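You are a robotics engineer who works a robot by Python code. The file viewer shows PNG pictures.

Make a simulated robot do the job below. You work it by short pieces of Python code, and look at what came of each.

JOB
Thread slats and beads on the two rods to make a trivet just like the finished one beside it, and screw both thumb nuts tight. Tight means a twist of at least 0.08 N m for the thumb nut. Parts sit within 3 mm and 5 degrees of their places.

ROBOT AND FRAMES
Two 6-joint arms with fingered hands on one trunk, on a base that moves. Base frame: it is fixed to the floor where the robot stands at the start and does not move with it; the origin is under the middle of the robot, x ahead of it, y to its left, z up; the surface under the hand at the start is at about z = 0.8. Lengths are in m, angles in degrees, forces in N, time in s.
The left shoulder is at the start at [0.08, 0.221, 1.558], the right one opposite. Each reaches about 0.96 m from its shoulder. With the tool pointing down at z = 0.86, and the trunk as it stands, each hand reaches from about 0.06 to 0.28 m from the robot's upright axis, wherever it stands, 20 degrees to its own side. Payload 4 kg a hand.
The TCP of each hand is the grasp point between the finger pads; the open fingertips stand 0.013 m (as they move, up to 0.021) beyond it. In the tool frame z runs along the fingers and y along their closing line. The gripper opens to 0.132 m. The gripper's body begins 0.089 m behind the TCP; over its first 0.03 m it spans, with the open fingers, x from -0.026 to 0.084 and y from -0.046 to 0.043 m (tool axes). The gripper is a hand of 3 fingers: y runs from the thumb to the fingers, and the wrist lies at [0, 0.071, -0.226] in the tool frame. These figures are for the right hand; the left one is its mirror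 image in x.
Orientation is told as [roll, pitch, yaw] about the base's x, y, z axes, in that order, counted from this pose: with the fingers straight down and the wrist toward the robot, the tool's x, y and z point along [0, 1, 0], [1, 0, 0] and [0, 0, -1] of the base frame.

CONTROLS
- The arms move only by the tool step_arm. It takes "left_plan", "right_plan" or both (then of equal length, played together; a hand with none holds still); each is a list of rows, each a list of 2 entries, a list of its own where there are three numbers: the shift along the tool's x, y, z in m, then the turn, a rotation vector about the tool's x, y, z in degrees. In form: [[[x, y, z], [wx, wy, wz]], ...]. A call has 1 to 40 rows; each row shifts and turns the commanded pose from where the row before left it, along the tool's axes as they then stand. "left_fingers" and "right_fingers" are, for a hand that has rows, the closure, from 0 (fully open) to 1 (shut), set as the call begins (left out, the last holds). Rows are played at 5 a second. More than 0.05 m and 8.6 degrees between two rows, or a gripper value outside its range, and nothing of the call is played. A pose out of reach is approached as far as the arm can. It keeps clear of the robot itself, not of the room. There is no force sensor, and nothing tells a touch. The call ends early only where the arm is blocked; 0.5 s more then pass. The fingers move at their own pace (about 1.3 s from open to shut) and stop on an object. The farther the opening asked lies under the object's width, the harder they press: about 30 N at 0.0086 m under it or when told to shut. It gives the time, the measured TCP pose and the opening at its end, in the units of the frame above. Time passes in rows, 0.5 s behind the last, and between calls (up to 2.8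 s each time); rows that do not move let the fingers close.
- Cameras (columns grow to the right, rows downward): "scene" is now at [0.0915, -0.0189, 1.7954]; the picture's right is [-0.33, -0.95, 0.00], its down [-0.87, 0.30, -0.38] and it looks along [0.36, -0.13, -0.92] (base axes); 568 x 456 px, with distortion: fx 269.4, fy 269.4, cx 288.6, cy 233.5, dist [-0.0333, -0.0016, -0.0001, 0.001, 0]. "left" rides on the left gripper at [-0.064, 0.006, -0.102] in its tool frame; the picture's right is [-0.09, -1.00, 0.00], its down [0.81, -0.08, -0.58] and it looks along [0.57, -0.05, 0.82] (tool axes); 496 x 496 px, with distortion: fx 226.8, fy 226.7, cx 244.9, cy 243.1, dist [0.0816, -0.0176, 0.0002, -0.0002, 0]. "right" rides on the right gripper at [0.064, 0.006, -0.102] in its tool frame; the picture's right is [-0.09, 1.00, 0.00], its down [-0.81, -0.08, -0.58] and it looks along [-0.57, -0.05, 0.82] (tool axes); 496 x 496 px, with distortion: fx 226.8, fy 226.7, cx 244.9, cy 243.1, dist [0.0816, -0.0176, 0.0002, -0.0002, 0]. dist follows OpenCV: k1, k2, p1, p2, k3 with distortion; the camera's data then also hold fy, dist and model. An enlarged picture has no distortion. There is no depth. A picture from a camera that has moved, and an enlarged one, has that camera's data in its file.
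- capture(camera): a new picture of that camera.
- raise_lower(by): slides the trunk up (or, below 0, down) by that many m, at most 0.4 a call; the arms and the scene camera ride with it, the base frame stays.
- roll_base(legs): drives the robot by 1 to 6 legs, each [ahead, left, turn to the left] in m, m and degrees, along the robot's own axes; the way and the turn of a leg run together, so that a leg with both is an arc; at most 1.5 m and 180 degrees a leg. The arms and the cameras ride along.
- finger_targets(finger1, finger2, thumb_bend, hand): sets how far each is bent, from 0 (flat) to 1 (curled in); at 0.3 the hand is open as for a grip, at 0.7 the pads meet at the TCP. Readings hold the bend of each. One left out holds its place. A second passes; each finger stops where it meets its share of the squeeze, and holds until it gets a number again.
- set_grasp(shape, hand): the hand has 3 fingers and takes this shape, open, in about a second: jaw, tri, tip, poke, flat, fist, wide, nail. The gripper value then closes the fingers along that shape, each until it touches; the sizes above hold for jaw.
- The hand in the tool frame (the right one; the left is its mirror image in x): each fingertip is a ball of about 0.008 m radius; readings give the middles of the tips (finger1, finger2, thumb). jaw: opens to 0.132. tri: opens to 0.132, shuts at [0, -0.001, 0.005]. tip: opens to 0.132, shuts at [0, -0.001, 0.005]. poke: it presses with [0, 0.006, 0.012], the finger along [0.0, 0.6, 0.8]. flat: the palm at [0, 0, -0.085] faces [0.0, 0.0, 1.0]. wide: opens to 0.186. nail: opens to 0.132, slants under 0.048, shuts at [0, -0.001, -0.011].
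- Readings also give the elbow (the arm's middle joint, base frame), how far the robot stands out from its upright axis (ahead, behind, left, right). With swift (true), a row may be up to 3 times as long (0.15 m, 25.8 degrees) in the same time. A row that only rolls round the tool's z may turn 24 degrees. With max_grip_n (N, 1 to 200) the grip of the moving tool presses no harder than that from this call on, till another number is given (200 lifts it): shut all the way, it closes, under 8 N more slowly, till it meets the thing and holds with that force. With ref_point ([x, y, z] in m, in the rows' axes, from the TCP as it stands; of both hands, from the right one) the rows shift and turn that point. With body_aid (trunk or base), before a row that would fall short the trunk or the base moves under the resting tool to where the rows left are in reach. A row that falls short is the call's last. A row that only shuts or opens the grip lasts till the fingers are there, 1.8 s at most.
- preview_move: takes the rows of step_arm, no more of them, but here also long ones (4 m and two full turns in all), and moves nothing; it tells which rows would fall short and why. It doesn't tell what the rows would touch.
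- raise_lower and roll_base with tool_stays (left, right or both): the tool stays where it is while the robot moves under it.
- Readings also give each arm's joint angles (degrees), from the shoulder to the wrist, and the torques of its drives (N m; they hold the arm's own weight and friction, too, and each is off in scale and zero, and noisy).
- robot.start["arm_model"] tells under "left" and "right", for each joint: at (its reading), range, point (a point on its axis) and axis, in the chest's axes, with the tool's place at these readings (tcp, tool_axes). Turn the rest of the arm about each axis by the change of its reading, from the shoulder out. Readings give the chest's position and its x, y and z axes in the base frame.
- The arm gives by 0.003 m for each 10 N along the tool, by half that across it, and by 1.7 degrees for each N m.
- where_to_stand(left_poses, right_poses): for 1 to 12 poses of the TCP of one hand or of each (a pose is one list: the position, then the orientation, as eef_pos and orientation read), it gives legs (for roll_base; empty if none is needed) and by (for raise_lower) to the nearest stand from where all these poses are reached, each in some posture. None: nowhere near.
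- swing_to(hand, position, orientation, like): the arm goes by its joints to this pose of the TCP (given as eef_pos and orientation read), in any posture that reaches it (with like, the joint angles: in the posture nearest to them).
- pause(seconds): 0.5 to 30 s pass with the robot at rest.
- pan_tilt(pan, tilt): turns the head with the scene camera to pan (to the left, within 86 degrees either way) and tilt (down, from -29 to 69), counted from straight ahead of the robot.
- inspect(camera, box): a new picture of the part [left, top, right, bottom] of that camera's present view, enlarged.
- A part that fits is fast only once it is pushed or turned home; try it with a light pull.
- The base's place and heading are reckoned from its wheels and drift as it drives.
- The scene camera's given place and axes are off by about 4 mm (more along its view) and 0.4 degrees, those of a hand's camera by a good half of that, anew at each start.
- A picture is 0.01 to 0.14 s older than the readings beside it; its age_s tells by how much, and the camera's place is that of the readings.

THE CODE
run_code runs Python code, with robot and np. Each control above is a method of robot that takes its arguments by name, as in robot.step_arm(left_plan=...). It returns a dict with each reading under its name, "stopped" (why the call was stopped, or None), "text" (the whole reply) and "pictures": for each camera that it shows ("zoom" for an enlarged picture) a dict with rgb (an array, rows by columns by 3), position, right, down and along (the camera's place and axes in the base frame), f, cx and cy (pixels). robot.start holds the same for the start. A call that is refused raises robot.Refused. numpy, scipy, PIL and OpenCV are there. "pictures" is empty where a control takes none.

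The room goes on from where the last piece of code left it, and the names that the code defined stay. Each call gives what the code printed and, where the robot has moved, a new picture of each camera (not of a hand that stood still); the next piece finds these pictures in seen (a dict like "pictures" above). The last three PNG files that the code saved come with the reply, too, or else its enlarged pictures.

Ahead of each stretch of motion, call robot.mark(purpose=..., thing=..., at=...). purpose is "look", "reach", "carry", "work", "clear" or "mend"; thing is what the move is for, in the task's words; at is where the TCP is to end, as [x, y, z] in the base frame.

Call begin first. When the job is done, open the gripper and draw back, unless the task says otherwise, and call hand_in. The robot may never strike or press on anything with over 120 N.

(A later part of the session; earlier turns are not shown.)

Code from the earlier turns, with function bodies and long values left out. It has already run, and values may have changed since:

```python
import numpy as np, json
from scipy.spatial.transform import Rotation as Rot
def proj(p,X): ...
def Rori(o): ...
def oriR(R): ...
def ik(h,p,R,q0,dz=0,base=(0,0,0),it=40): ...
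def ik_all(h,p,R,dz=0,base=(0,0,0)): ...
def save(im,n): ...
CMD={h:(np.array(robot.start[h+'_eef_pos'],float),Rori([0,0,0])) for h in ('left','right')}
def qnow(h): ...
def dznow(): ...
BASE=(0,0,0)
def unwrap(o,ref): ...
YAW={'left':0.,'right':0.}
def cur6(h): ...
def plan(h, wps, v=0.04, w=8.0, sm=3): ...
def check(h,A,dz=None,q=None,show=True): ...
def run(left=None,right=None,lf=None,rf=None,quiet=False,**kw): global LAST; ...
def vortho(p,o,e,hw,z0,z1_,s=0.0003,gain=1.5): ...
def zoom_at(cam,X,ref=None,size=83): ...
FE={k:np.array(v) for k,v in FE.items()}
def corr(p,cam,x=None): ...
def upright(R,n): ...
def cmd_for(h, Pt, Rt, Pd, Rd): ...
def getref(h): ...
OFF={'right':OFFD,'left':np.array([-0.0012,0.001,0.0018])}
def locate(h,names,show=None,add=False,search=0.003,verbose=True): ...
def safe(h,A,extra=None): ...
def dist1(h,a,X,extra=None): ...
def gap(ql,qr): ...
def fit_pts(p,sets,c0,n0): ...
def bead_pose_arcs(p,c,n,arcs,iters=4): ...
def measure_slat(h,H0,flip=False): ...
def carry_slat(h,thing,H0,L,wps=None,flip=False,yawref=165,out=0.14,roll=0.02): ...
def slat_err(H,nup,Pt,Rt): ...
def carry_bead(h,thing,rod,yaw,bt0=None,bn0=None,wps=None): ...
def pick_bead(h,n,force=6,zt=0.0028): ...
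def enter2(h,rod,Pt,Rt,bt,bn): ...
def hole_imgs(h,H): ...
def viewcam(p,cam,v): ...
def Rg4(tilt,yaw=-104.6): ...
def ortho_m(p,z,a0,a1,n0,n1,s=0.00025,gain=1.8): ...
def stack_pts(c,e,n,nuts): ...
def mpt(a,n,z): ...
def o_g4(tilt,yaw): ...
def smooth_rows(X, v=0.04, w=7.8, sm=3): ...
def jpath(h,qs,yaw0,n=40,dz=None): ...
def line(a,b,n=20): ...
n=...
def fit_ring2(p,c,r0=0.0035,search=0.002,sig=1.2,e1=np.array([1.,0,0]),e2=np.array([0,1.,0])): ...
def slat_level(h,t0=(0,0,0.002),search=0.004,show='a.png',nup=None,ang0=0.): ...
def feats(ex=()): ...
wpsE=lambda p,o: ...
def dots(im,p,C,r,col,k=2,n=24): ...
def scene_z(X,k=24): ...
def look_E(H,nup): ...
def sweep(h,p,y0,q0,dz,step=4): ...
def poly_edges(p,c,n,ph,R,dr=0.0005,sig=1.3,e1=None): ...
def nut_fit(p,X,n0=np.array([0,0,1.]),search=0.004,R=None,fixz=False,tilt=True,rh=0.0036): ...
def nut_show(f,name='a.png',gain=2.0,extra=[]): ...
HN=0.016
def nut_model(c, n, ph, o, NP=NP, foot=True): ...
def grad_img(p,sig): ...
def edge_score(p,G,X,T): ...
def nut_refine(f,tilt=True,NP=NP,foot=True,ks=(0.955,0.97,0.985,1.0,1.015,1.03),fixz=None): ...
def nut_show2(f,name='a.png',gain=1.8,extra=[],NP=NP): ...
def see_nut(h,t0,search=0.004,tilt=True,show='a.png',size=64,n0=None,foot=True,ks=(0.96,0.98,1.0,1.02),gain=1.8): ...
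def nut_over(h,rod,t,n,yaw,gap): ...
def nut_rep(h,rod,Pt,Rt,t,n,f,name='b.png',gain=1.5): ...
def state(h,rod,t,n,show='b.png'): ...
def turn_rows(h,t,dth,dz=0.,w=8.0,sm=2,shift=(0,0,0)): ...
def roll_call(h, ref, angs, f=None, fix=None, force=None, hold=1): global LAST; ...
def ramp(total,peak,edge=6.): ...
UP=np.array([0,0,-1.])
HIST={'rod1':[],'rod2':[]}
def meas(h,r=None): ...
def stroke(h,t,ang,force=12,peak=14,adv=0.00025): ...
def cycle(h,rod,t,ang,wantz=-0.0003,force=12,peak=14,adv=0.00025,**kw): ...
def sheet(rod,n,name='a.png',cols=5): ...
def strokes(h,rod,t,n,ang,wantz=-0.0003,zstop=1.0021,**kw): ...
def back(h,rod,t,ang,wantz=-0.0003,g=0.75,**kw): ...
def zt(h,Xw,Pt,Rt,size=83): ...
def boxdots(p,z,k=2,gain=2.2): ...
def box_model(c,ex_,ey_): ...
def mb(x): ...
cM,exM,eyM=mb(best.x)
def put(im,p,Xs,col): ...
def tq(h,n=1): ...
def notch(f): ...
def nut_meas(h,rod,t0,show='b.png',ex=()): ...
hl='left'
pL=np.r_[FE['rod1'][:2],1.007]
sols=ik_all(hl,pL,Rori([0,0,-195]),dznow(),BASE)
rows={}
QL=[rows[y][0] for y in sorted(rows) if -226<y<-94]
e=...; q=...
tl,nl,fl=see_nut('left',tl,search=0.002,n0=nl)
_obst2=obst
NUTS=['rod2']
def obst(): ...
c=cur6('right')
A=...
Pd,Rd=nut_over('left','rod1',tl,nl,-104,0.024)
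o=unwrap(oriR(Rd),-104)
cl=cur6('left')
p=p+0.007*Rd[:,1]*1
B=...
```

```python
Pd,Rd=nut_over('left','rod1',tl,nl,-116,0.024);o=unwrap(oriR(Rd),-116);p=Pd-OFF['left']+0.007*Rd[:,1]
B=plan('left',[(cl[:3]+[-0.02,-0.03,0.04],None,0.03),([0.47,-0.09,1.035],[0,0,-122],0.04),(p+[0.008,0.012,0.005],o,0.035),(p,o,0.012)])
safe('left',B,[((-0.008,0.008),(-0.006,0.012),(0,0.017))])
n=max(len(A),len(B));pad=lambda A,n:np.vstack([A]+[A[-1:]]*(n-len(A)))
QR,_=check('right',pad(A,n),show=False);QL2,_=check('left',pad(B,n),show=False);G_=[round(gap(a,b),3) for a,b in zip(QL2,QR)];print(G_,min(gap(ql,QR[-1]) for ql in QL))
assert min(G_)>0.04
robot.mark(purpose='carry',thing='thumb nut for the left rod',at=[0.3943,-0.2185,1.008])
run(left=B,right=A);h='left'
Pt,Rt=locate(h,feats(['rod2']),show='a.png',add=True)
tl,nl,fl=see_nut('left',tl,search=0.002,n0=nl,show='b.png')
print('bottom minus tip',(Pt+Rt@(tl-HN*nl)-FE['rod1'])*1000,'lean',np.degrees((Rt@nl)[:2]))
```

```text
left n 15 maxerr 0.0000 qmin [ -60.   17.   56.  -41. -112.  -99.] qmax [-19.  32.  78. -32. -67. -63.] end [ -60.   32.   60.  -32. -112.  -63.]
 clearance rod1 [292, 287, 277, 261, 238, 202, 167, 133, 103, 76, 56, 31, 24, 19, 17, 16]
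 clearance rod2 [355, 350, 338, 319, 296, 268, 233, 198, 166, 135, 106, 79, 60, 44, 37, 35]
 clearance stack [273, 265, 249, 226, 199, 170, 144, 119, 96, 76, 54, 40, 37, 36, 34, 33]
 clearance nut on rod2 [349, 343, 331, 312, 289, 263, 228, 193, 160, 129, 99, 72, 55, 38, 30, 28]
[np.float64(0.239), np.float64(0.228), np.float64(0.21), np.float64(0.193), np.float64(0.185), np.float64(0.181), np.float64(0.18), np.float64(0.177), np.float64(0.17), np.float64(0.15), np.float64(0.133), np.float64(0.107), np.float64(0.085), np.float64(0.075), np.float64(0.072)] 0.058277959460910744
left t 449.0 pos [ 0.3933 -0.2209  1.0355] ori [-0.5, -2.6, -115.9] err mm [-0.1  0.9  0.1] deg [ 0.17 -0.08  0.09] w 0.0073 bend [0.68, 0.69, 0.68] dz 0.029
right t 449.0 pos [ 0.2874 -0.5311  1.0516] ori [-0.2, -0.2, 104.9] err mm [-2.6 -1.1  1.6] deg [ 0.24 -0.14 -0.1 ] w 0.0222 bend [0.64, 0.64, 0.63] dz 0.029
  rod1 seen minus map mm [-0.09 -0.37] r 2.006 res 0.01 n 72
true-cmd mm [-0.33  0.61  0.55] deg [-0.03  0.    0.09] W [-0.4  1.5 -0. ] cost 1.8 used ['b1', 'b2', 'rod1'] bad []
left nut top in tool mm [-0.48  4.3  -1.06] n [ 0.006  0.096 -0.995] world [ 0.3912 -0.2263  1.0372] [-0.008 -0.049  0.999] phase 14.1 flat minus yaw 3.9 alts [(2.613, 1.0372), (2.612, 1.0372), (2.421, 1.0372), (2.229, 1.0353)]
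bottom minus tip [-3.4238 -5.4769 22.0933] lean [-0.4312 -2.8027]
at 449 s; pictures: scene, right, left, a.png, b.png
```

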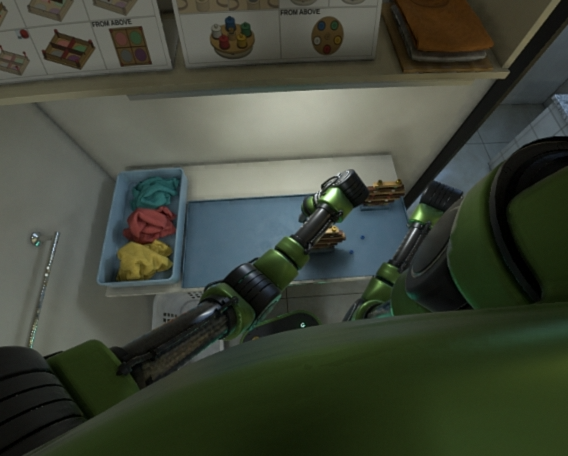

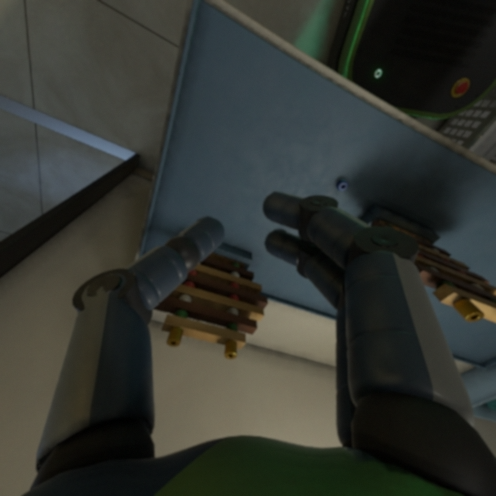

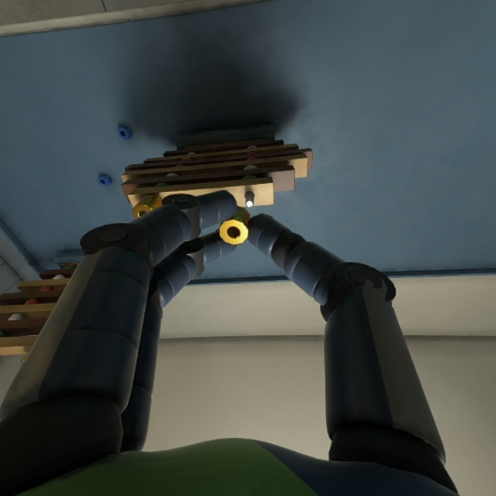

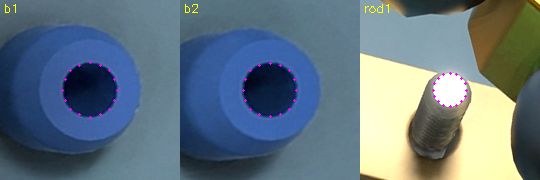

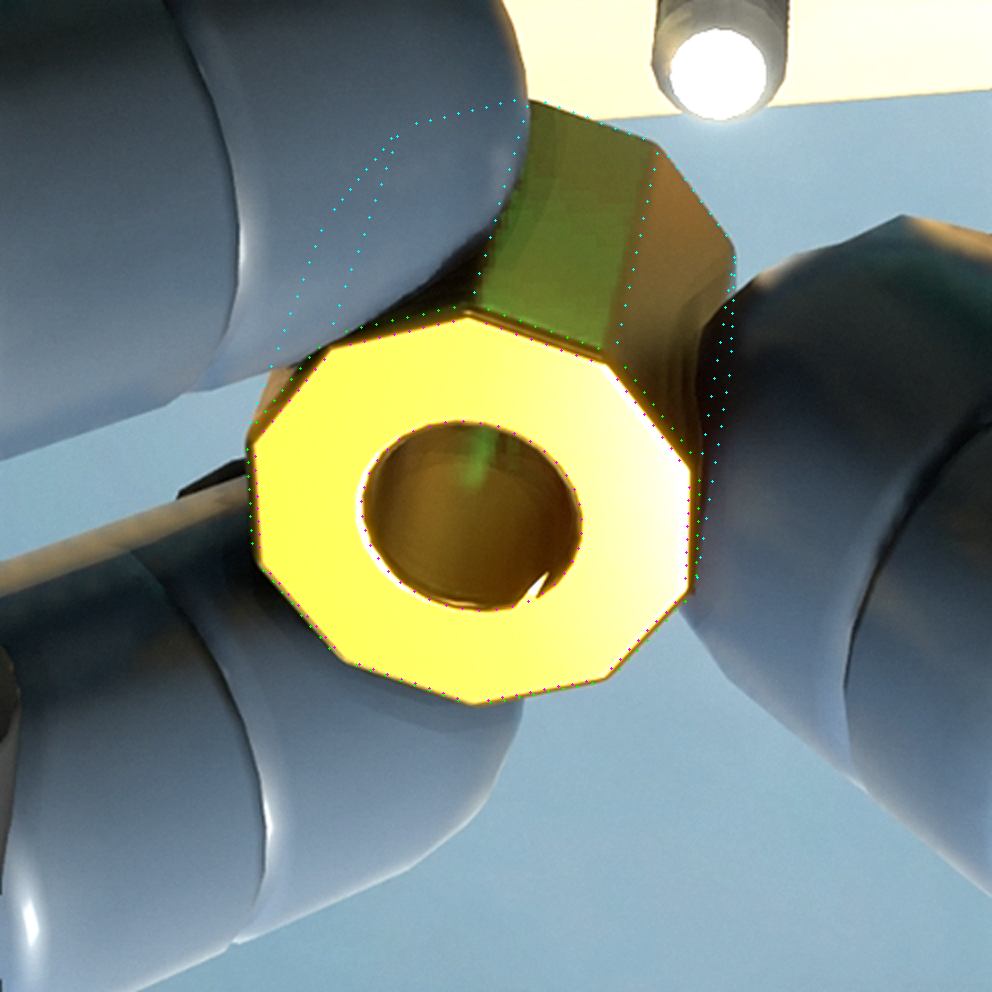

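```python
refR=getref('right')
pa=corr(zoom_at('right',cM+[0,0,0.004]-0.035*exM,refR,60),'right');pb=corr(zoom_at('right',np.r_[FE['rod2'][:2],0.99],refR,60),'right')
ims=[]
for p_,X in((pa,cM-0.035*exM),(pb,FE['rod2'])):
    d=X-p_['position'];e=np.array([d[1],-d[0]]);e/=np.linalg.norm(e);ims.append(vortho(p_,X[:2],e,0.022,0.96,1.02,s=0.00008,gain=3.0))
save(np.hstack(ims),'a.png')
```

```text
at 449 s; pictures: a.png
```

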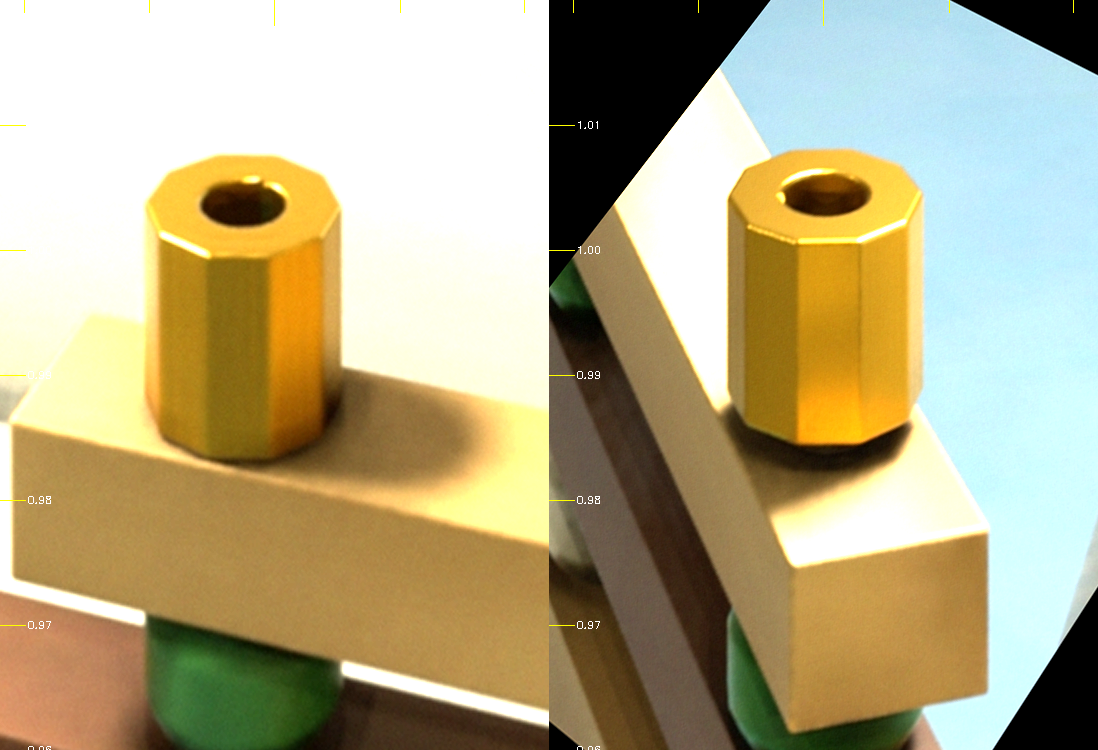

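```python
Rd=upright(Rt,nl);Pd=FE['rod1']+[0,0,0.0012]-Rd@(tl-HN*nl);p,o=cmd_for(h,Pt,Rt,Pd,Rd);print(p,o)
A=plan(h,[(p+[0,0,0.008],o,0.01),(p,o,0.005)],sm=2);check(h,A);run(left=A)
Pt,Rt=locate(h,feats(['rod1','rod2']),show='a.png')
tl,nl,fl=see_nut(h,tl,search=0.002,n0=nl,show=None);nut_rep(h,'rod1',Pt,Rt,tl,nl,fl)
def side(name='c.png',z0=0.975,z1=1.025):
    refR=getref('right');X=FE['rod1'];u,v=proj(refR,X);print(u,v)
    p_=corr(zoom_at('right',X,refR,60),'right');d=X-p_['position'];e=np.array([d[1],-d[0]]);e/=np.linalg.norm(e);save(vortho(p_,X[:2],e,0.025,z0,z1,s=0.00008,gain=2.5),name)
side()
```

```text
[ 0.3969 -0.2156  1.0143] [   0.3468   -5.4936 -116.0489]
left n 5 maxerr 0.0000 qmin [ -59.   30.   61.  -32. -111.  -63.] qmax [ -58.   31.   62.  -30. -108.  -62.] end [ -58.   30.   61.  -30. -108.  -62.]
left t 450.3 pos [ 0.3975 -0.2157  1.0156] ori [0.3, -5.5, -115.9] err mm [ 0.6 -0.1  1.3] deg [0.01 0.04 0.14] w 0.0067 bend [0.68, 0.69, 0.68] dz 0.029
true-cmd mm [0.17 0.13 3.02] deg [0.06 0.06 0.11] W [ 0.3  0.2 -0.1] cost 0.2 used ['b1', 'b2'] bad []
left nut top in tool mm [-0.37  3.78 -0.76] n [ 0.006  0.074 -0.997] world [ 0.3948 -0.2188  1.0185] [0.011 0.019 1.   ] phase 14.2 flat minus yaw 4.1 alts [(2.708, 1.0185), (2.708, 1.0185), (2.708, 1.0185), (2.708, 1.0185)]
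bottom minus tip [ 0.66 -0.38  3.32] lean [0.59 1.09] top z 1.0184
520.3726629460559 331.2079933767874
at 450 s; pictures: scene, left, a.png, b.png, c.png
```

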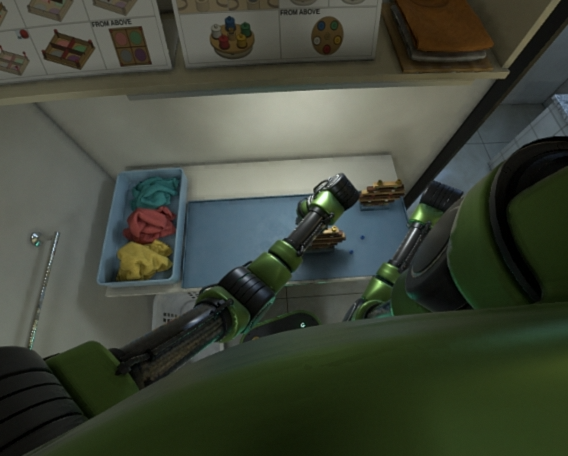

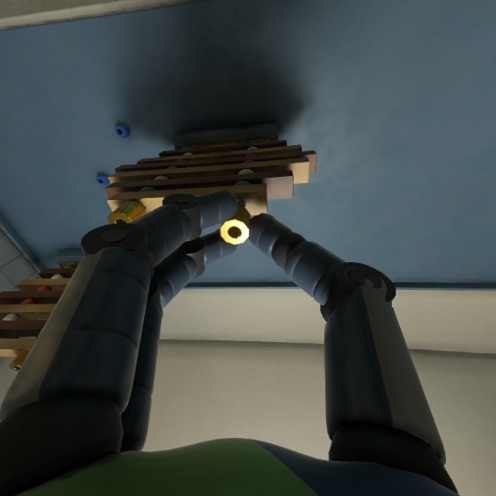

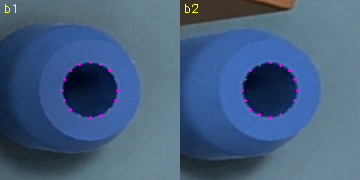

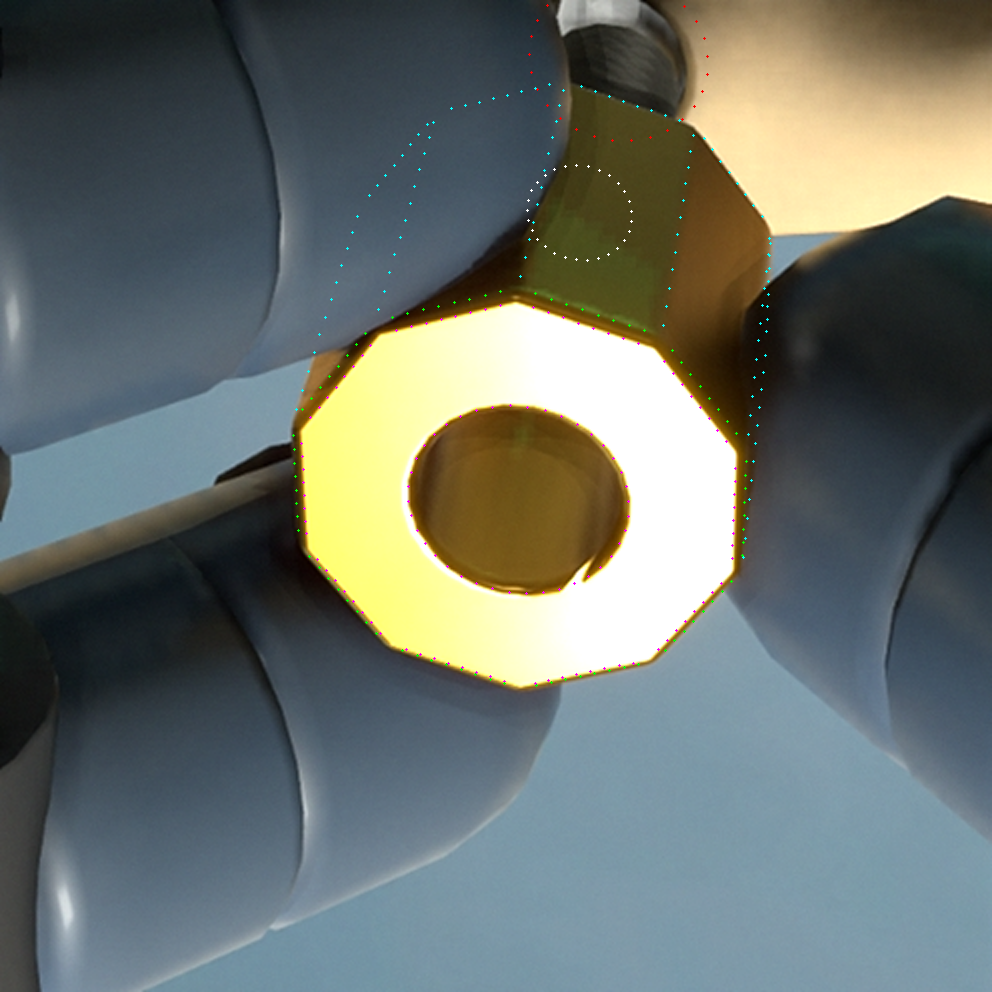

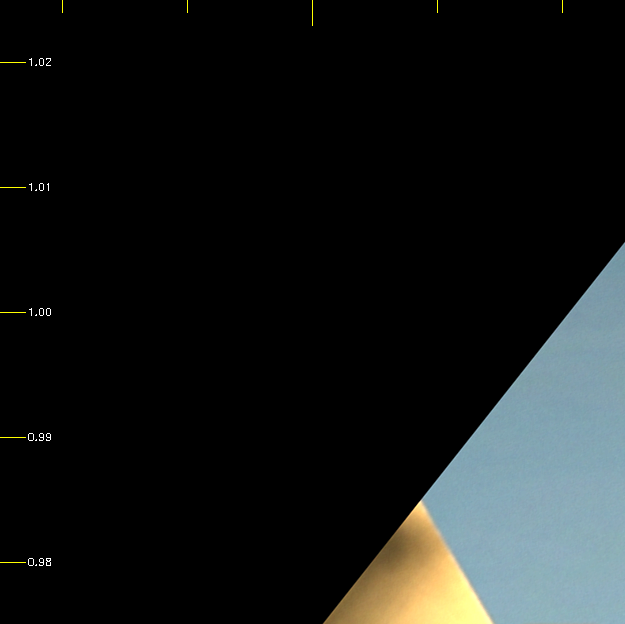

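```python
Rd=upright(Rt,nl);Pd=FE['rod1']+[0,0,0.0015]-Rd@(tl-HN*nl);p,o=cmd_for(h,Pt,Rt,Pd,Rd);tq0=tq(h)
A=plan(h,[(p,o,0.002),(p+[0,0,-0.0092],o,0.003)],w=2,sm=2);check(h,A);run(left=A);print(tq0,tq(h))
Pt,Rt=locate(h,feats(['rod1','rod2']))
tl,nl,fl=see_nut(h,tl,search=0.0025,n0=nl,show=None);nut_rep(h,'rod1',Pt,Rt,tl,nl,fl)
```

```text
left n 6 maxerr 0.0000 qmin [ -59.   30.   57.  -31. -108.  -62.] qmax [ -59.   31.   60.  -31. -106.  -61.] end [ -59.   31.   57.  -31. -106.  -61.]
left t 451.7 pos [ 0.3974 -0.2154  1.0059] ori [0.4, -4.2, -115.9] err mm [1.3 0.1 2.6] deg [ 0.05 -0.02  0.15] w 0.0067 bend [0.68, 0.69, 0.68] dz 0.029
[ 1.36 18.29  0.43  7.55 -0.31 -0.11  0.02] [ 0.78 17.59 -0.08  6.81 -0.18 -0.1   0.16]
true-cmd mm [0.67 0.26 3.83] deg [ 0.04 -0.13  0.2 ] W [ 0.1 -0.4  0.1] cost 0.2 used ['b1', 'b2'] bad []
left nut top in tool mm [-0.43  3.74 -1.19] n [ 0.013  0.069 -0.998] world [ 0.3947 -0.218   1.0085] [0.005 0.001 1.   ] phase 14.8 flat minus yaw 4.6 alts [(2.675, 1.0085), (2.675, 1.0085), (2.674, 1.0085), (2.636, 1.0089)]
bottom minus tip [ 0.39  0.18 -6.47] lean [0.29 0.08] top z 1.0086
at 452 s; pictures: scene, left, b.png
```

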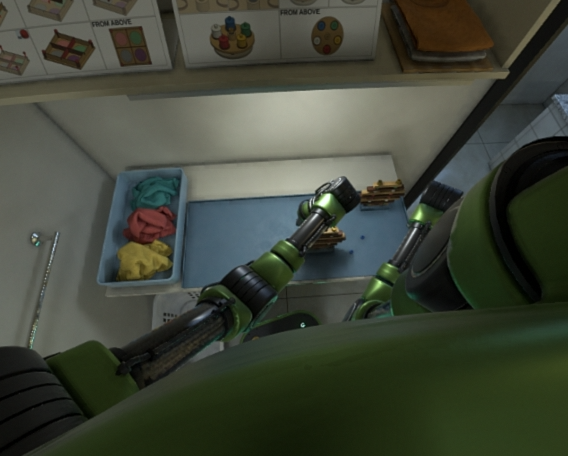

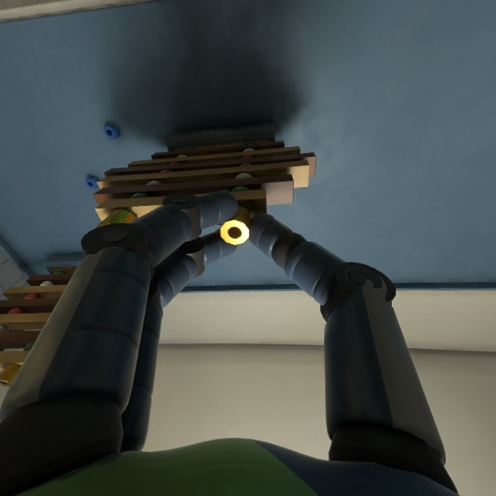

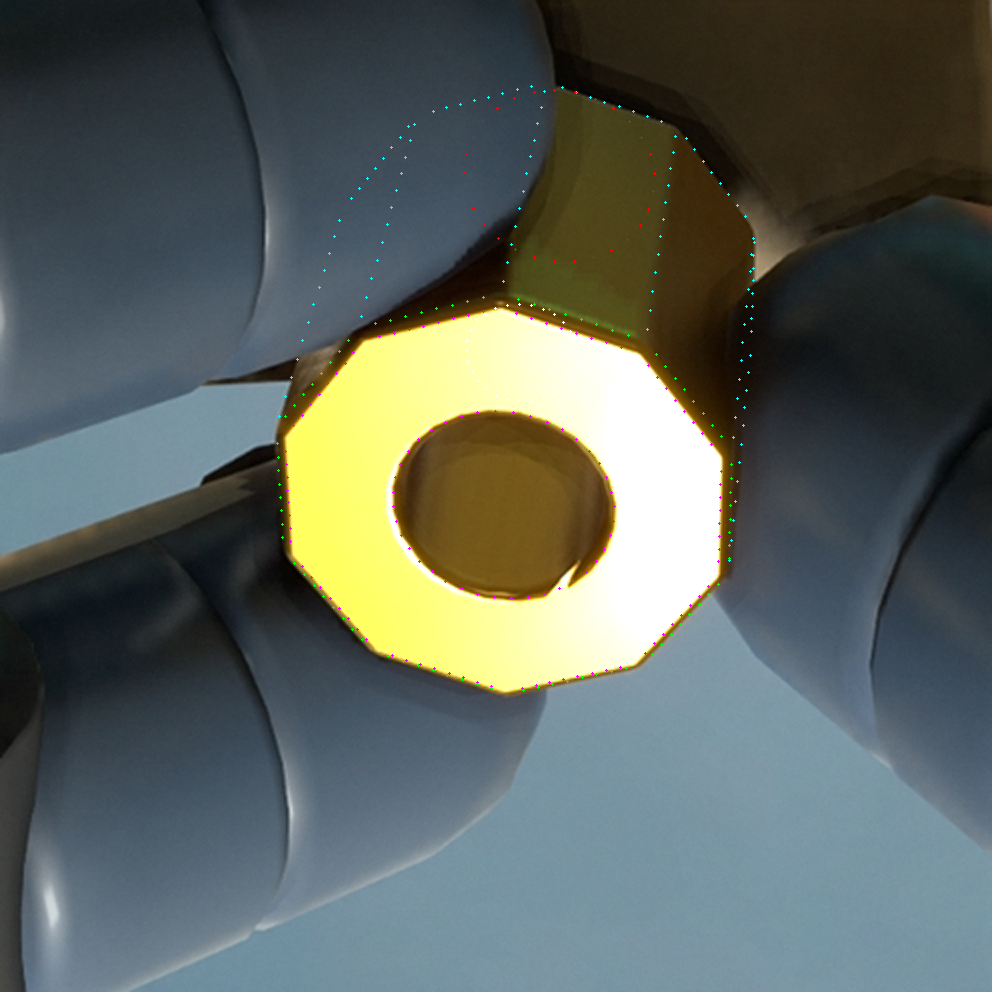

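```python
robot.mark(purpose='work',thing='thumb nut on the left rod',at=[0.3943,-0.2185,1.004])
A=turn_rows(h,tl,-107,-0.0009,w=8.2);safe(h,A);Q,_=check(h,A,show=False);print(min(gap(q,qnow('right')) for q in Q))
run(left=A)
t2,W=nut_meas(h,'rod1',tl,ex=['rod2'])
```

```text
left n 15 maxerr 0.0000 qmin [ -60.   17.   58.  -36. -105. -166.] qmax [-55.  30.  78.  -8. -60. -64.] end [ -55.   17.   78.   -8.  -60. -166.]
 clearance rod1 [-3, -3, -3, -3, -3, -3, -3, -3, -3, -3, -3, -3, -3, -3, -3, -3]
 clearance rod2 [20, 19, 19, 19, 23, 27, 32, 35, 39, 42, 44, 44, 44, 44, 45, 45]
 clearance stack [3, 3, 3, 2, 2, 2, 2, 3, 3, 3, 3, 3, 3, 2, 2, 2]
 clearance nut on rod2 [16, 15, 15, 15, 17, 21, 25, 30, 33, 36, 38, 38, 38, 38, 39, 39]
0.08096771087508339
left t 455.4 pos [ 0.3981 -0.2215  1.0049] ori [0.6, -4.0, 137.1] err mm [ 1.6 -0.1  2.5] deg [-0.32 -0.05  0.17] w 0.0067 bend [0.69, 0.7, 0.68] dz 0.029
   nut in tool [-0.59  3.49 -1.85] top z 1.0092 (ray 1.0099) off rod [-0.06 -0.67] lean [-0.  -0.2] phase 18.1 notch 280 score 2.07
at 455 s; pictures: scene, left, b.png
```

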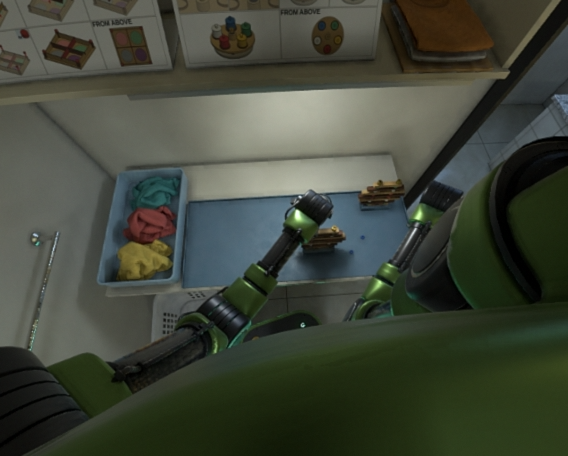

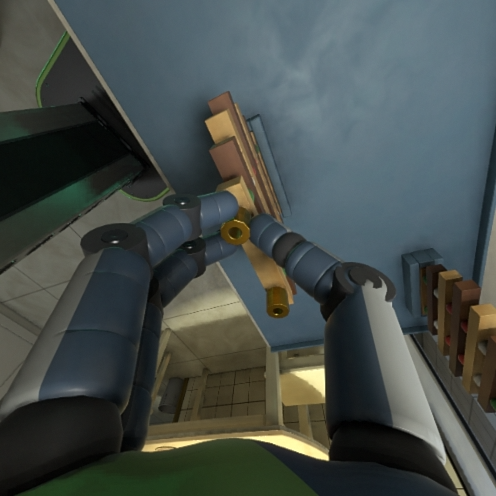

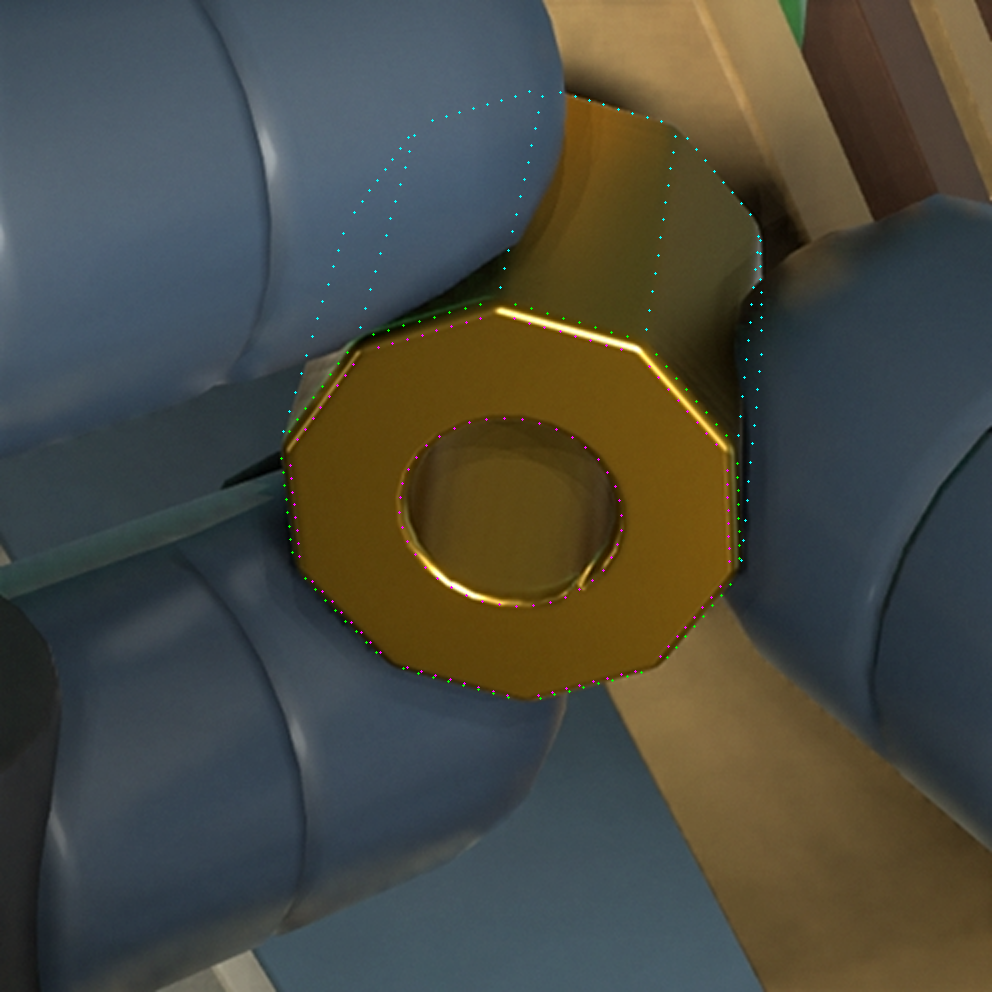

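```python
want=np.array([0,0.0028,-0.0003]);Pc,Rc_=CMD[h];up=Rot.from_matrix(upright(Rc_,UP)@Rc_.T).as_rotvec(degrees=True);sh=Rc_@(t2-want)
tot=-(-102-YAW[h]);an=[-0.5,-7.]+ramp(tot+7.5,22,7.);print(tot,an)
roll_call(h,want,an,f=0.84,fix={1:(sh,up/2),2:(np.zeros(3),up/2)},hold=0);print(cur6(h),qnow(h))
tl,W=nut_meas(h,'rod1',want,ex=['rod2'])
A=turn_rows(h,tl,-122,sm=1);safe(h,A)
assert np.abs(tl-want).max()<0.002
for i in range(3):
    tl,W=cycle(h,'rod1',tl,122,adv=0.00032,show=None,ex=['rod2'])
    if np.linalg.norm((W-FE['rod1'])[:2])>0.0015 or np.abs(tl[:2]-want[:2]).max()>0.0025:print('CHECK');break
sheet('rod1',4)
```

```text
-121.05343772143732 [-0.5, -7.0, np.float64(-7.0), np.float64(-19.910687544287462), np.float64(-19.910687544287462), np.float64(-19.910687544287462), np.float64(-19.910687544287462), np.float64(-19.910687544287462), np.float64(-7.0)]
left t 457.8 pos [ 0.3964 -0.2154  1.0045] ori [-0.3, 0.1, -102.1] err mm [1.4 0.5 0.3] deg [ 0.16  0.27 -0.11] w 0.0226 bend [0.64, 0.64, 0.63] dz 0.027
[   0.395    -0.2159    1.0042    0.        0.     -101.9851] [ -59.2   35.8   48.4  -28.3 -113.1  -47.4]
   nut in tool [-0.69  3.74 -1.37] top z 1.0083 (ray 1.0087) off rod [0.33 0.27] lean [0.2 0.1] phase 18.7 notch 268 score 3.21
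left n 16 maxerr 0.0000 qmin [ -62.   14.   50.  -40. -110. -166.] qmax [-56.  35.  82.  -9. -57. -54.] end [ -56.   14.   82.   -9.  -57. -166.]
 clearance rod1 [-3, -3, -3, -3, -3, -3, -3, -3, -3, -3, -3, -3, -3, -3, -3, -3, -3]
 clearance rod2 [16, 16, 15, 14, 15, 18, 23, 28, 33, 37, 40, 42, 43, 43, 43, 44, 45]
 clearance stack [5, 5, 5, 5, 5, 5, 5, 5, 5, 5, 5, 5, 5, 5, 5, 5, 5]
 clearance nut on rod2 [12, 12, 12, 12, 12, 12, 16, 22, 26, 30, 34, 36, 37, 37, 37, 38, 39]
left t 461.5 pos [ 0.3962 -0.2233  1.0077] ori [0.0, 0.0, 136.1] err mm [ 0.4 -0.8  3.8] deg [-0.    0.    0.09] w 0.0075 bend [0.7, 0.68, 0.68] dz 0.029
left t 463.6 pos [ 0.3948 -0.2153  1.0068] ori [-0.2, 0.3, -101.9] err mm [0.4 1.2 2.1] deg [0.33 0.13 0.09] w 0.0216 bend [0.64, 0.64, 0.64] dz 0.028
   nut in tool [ 0.08  2.86 -0.07] top z 1.0072 (ray 1.0077) off rod [ 0.26 -0.33] lean [ 0.3 -0. ] phase 4.3 notch 144 score 3.12
left t 467.3 pos [ 0.3972 -0.2214  1.0041] ori [0.0, -0.1, 136.1] err mm [ 1.2 -0.2 -0.3] deg [0.07 0.07 0.09] w 0.0049 bend [0.68, 0.69, 0.69] dz 0.028
left t 469.5 pos [ 0.3957 -0.2176  1.0046] ori [-0.1, 0.4, -101.8] err mm [ 1.3 -1.   0.4] deg [0.41 0.02 0.19] w 0.0208 bend [0.63, 0.64, 0.64] dz 0.028
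   nut in tool [ 0.09  1.68 -0.84] top z 1.0078 (ray 1.0084) off rod [0.43 0.34] lean [0.2 0.1] phase 26.7 notch 24 score 3.24
left t 472.7 pos [ 0.3956 -0.2217  1.0057] ori [-0.3, 0.0, 136.1] err mm [ 0.2 -2.4  1.8] deg [ 0.22 -0.21  0.09] w 0.0037 bend [0.68, 0.69, 0.69] dz 0.028
left t 475.1 pos [ 0.3945 -0.216   1.0071] ori [-0.2, 0.2, -101.7] err mm [-0.2 -0.3  2.8] deg [0.24 0.15 0.29] w 0.0205 bend [0.63, 0.63, 0.64] dz 0.028
   nut in tool [-0.02  2.47  0.35] top z 1.0062 (ray 1.0071) off rod [ 0.46 -0.53] lean [0.3 0.1] phase 19.4 notch 268 score 3.22
at 475 s; pictures: scene, left, b.png, a.png
```

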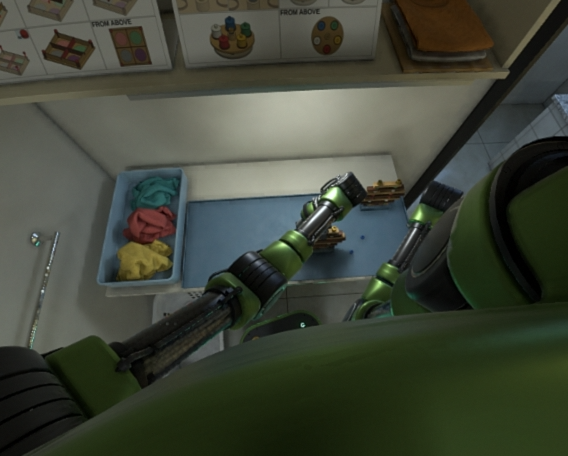

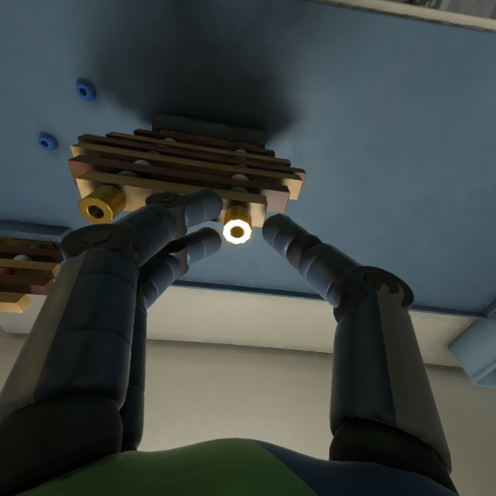

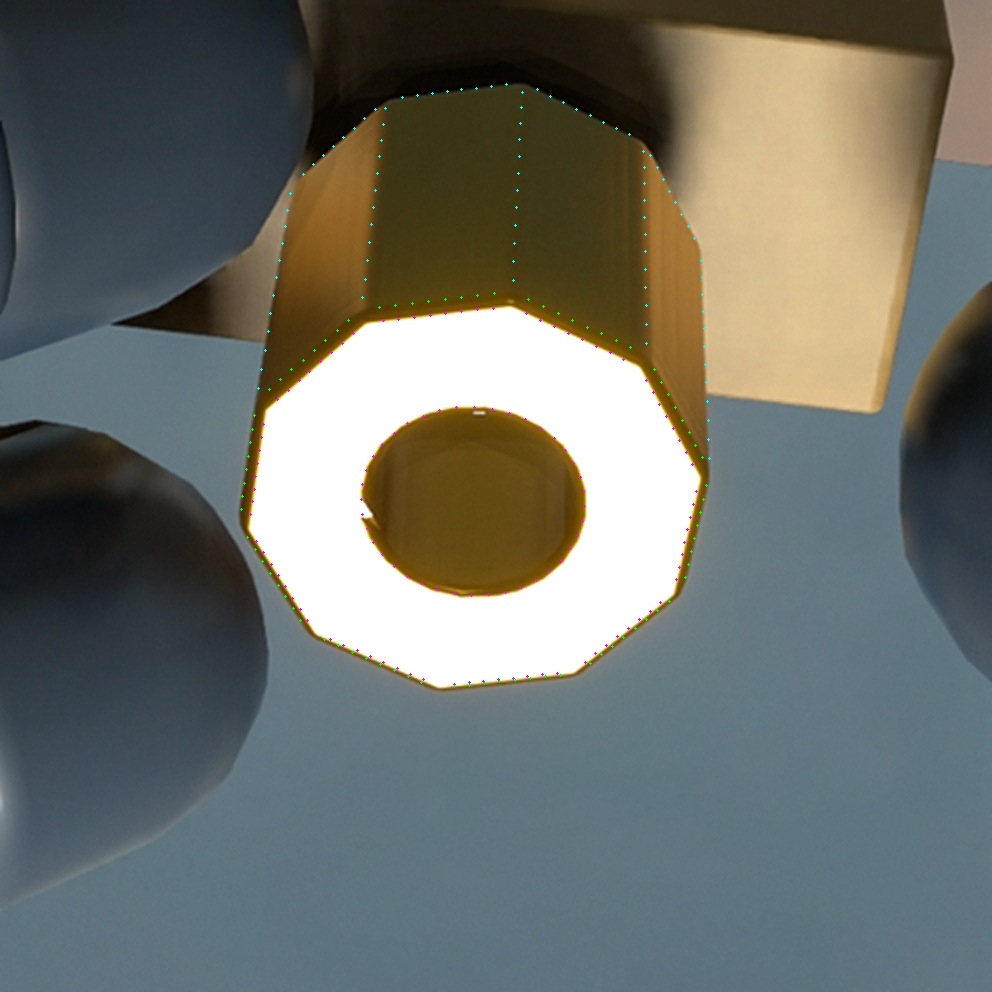

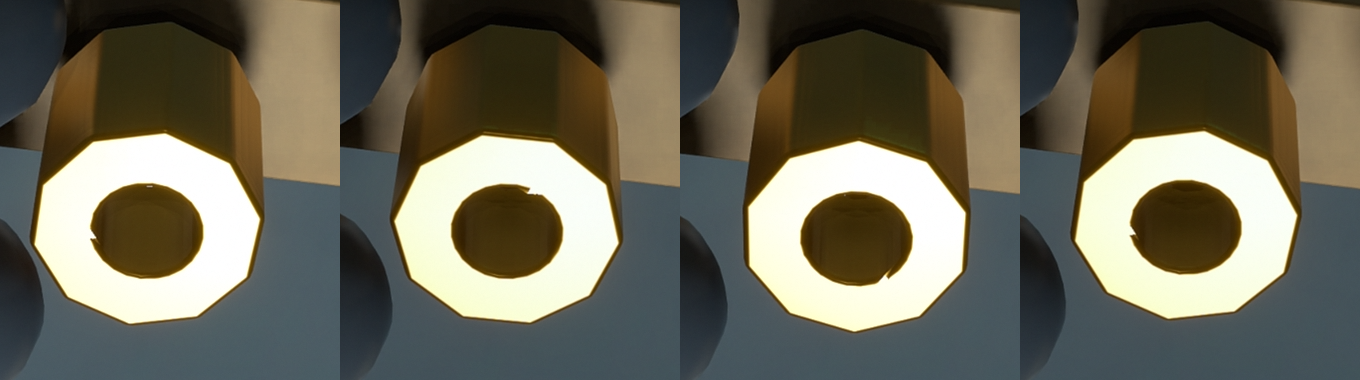

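```python
TOT=[465.]
def strokesL(t,n,ang=122):
    for i in range(n):
        t,W=cycle('left','rod1',t,ang,adv=0.00032,show=None,ex=['rod2'],g=0.5)
        a,b=HIST['rod1'][-2:];d=(a['nt']-b['nt']+30)%360-30;TOT[0]+=d;print('   turned',d,'total',TOT[0])
        if np.linalg.norm((W-FE['rod1'])[:2])>0.0018 or np.abs(t[:2]-want[:2]).max()>0.0025 or not 90<d<140:print('CHECK');break
    return t
tl=strokesL(tl,7);sheet('rod1',8,cols=4)
```

```text
left t 478.4 pos [ 0.3969 -0.221   1.006 ] ori [0.0, 0.1, 136.1] err mm [ 1.  -1.1  2. ] deg [-0.07 -0.07  0.09] w 0.0063 bend [0.7, 0.68, 0.68] dz 0.028
left t 480.8 pos [ 0.3955 -0.2161  1.0068] ori [0.0, 0.3, -101.7] err mm [ 0.8 -0.5  3.1] deg [ 0.29 -0.06  0.29] w 0.0222 bend [0.64, 0.63, 0.63] dz 0.028
   nut in tool [-0.73  2.73 -0.1 ] top z 1.0063 (ray 1.0073) off rod [ 0.57 -0.45] lean [ 0.2 -0.1] phase 4.6 notch 146 score 3.13
   turned 122.0 total 587.0
left t 484.5 pos [ 0.3957 -0.2212  1.0045] ori [-0.1, 0.1, 136.2] err mm [ 0.8 -0.7  1.1] deg [ 0.   -0.14  0.19] w 0.007 bend [0.68, 0.7, 0.67] dz 0.028
left t 486.7 pos [ 0.395  -0.2161  1.0058] ori [-0.2, 0.4, -102.0] err mm [ 0.6 -0.6  2.5] deg [ 0.43  0.11 -0.01] w 0.0191 bend [0.63, 0.63, 0.64] dz 0.028
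   nut in tool [-0.25  3.32 -0.3 ] top z 1.0055 (ray 1.0066) off rod [ 0.64 -0.35] lean [0.2 0.1] phase 26.5 notch 24 score 3.23
   turned 122.0 total 709.0
left t 490.4 pos [ 0.3973 -0.2219  1.0049] ori [0.1, 0.2, 136.0] err mm [ 1.7 -0.8  2. ] deg [-0.21 -0.07 -0.02] w 0.0051 bend [0.68, 0.69, 0.69] dz 0.028
left t 492.7 pos [ 0.3947 -0.216   1.0055] ori [0.0, 0.2, -101.9] err mm [ 0.5 -0.3  2.6] deg [ 0.2  -0.04  0.09] w 0.0213 bend [0.63, 0.64, 0.63] dz 0.028
   nut in tool [ 0.34  2.59 -0.47] top z 1.0053 (ray 1.0056) off rod [0.23 0.18] lean [0.2 0.2] phase 17.9 notch 268 score 3.19
   turned 116.0 total 825.0
left t 495.9 pos [ 0.3967 -0.2197  1.0042] ori [-0.1, 0.1, 136.2] err mm [0.6 0.2 1.6] deg [ 0.   -0.14  0.19] w 0.0069 bend [0.69, 0.68, 0.68] dz 0.028
left t 498.2 pos [ 0.3941 -0.2138  1.0059] ori [0.2, 0.3, -102.1] err mm [-0.3  1.8  3.2] deg [ 0.25 -0.26 -0.12] w 0.0214 bend [0.64, 0.63, 0.63] dz 0.028
   nut in tool [0.8  3.75 0.55] top z 1.0057 (ray 1.0064) off rod [0.57 0.57] lean [0.2 0.1] phase 5.9 notch 146 score 3.12
   turned 122.0 total 947.0
left t 501.8 pos [ 0.3985 -0.2209  1.0044] ori [0.0, 0.0, 136.0] err mm [0.9 0.6 2. ] deg [-0.    0.   -0.01] w 0.0074 bend [0.7, 0.68, 0.68] dz 0.029
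left t 504.1 pos [ 0.396  -0.2169  1.0049] ori [-0.1, 0.2, -102.0] err mm [ 1.3 -0.7  2.9] deg [ 0.22  0.06 -0.01] w 0.0206 bend [0.63, 0.63, 0.64] dz 0.030
   nut in tool [-0.38  2.46  0.17] top z 1.0050 (ray 1.0054) off rod [0.35 0.23] lean [0.2 0. ] phase 32.3 notch 200 score 3.23
   turned 306.0 total 1253.0
CHECK
at 504 s; pictures: scene, a.png
```

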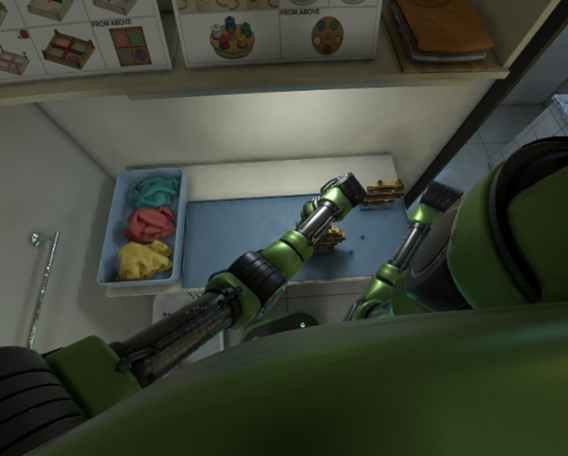

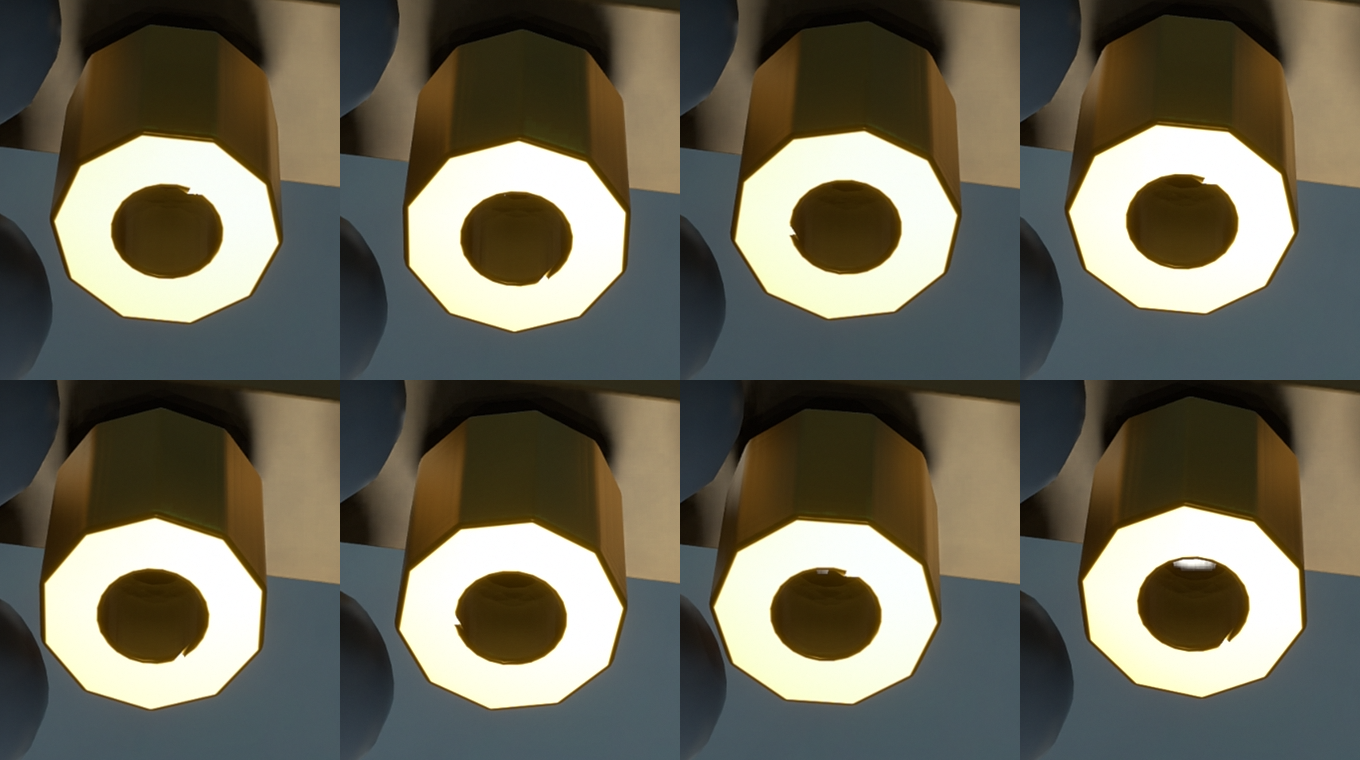

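```python
for i in range(2):tl,W=cycle('left','rod1',tl,122,adv=0.00032,show=None,ex=['rod2'],g=0.5)
sheet('rod1',3)
```

```text
left t 507.8 pos [ 0.3959 -0.2217  1.0039] ori [-0.1, -0.2, 136.2] err mm [ 0.6 -1.2  2.3] deg [0.21 0.07 0.18] w 0.0058 bend [0.68, 0.7, 0.68] dz 0.030
left t 510.2 pos [ 0.3967 -0.2155  1.0042] ori [0.1, 0.2, -101.8] err mm [2.2 0.5 2.8] deg [ 0.18 -0.14  0.18] w 0.022 bend [0.64, 0.63, 0.63] dz 0.030
   nut in tool [-0.68  3.27 -1.19] top z 1.0039 (ray 1.0045) off rod [ 0.3  -0.24] lean [0.2 0.2] phase 20.9 notch 204 score 3.20
left t 513.9 pos [ 0.3955 -0.2224  1.0024] ori [0.0, 0.0, 136.0] err mm [ 0.5 -0.6  1.3] deg [-0.    0.   -0.01] w 0.0076 bend [0.69, 0.7, 0.67] dz 0.028
left t 516.6 pos [ 0.395  -0.2182  1.0044] ori [-0.1, 0.2, -102.0] err mm [ 0.9 -2.1  2.9] deg [ 0.22  0.06 -0.01] w 0.0205 bend [0.64, 0.64, 0.64] dz 0.029
   nut in tool [0.25 1.51 0.02] top z 1.0046 (ray 1.0051) off rod [0.35 0.02] lean [0.2 0. ] phase 14.5 notch 152 score 3.15
at 517 s; pictures: scene, a.png
```

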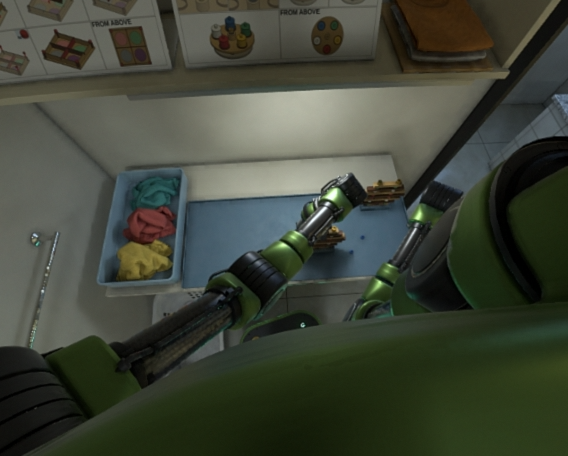

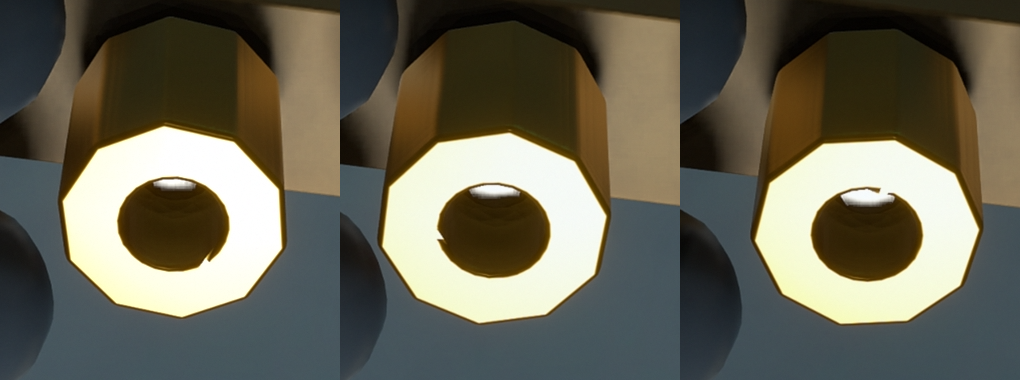

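```python
tl,W=cycle('left','rod1',tl,122,adv=0.00032,show=None,ex=['rod2'],g=0.5)
sheet('rod1',3)
```

```text
left t 520.6 pos [ 0.3958 -0.2191  1.0029] ori [0.0, 0.0, 136.3] err mm [ 0.5 -0.6  1.7] deg [-0.    0.    0.29] w 0.0037 bend [0.71, 0.69, 0.68] dz 0.029
left t 522.8 pos [ 0.3947 -0.2159  1.0022] ori [-0.1, 0.3, -102.1] err mm [ 0.3 -0.4  1.2] deg [ 0.31  0.04 -0.11] w 0.0206 bend [0.64, 0.63, 0.64] dz 0.028
   nut in tool [ 1.02  2.95 -0.54] top z 1.0044 (ray 1.0060) off rod [ 1.03 -0.18] lean [ 0.3 -0.1] phase 4.6 notch 208 score 3.12
at 523 s; pictures: scene, a.png
```

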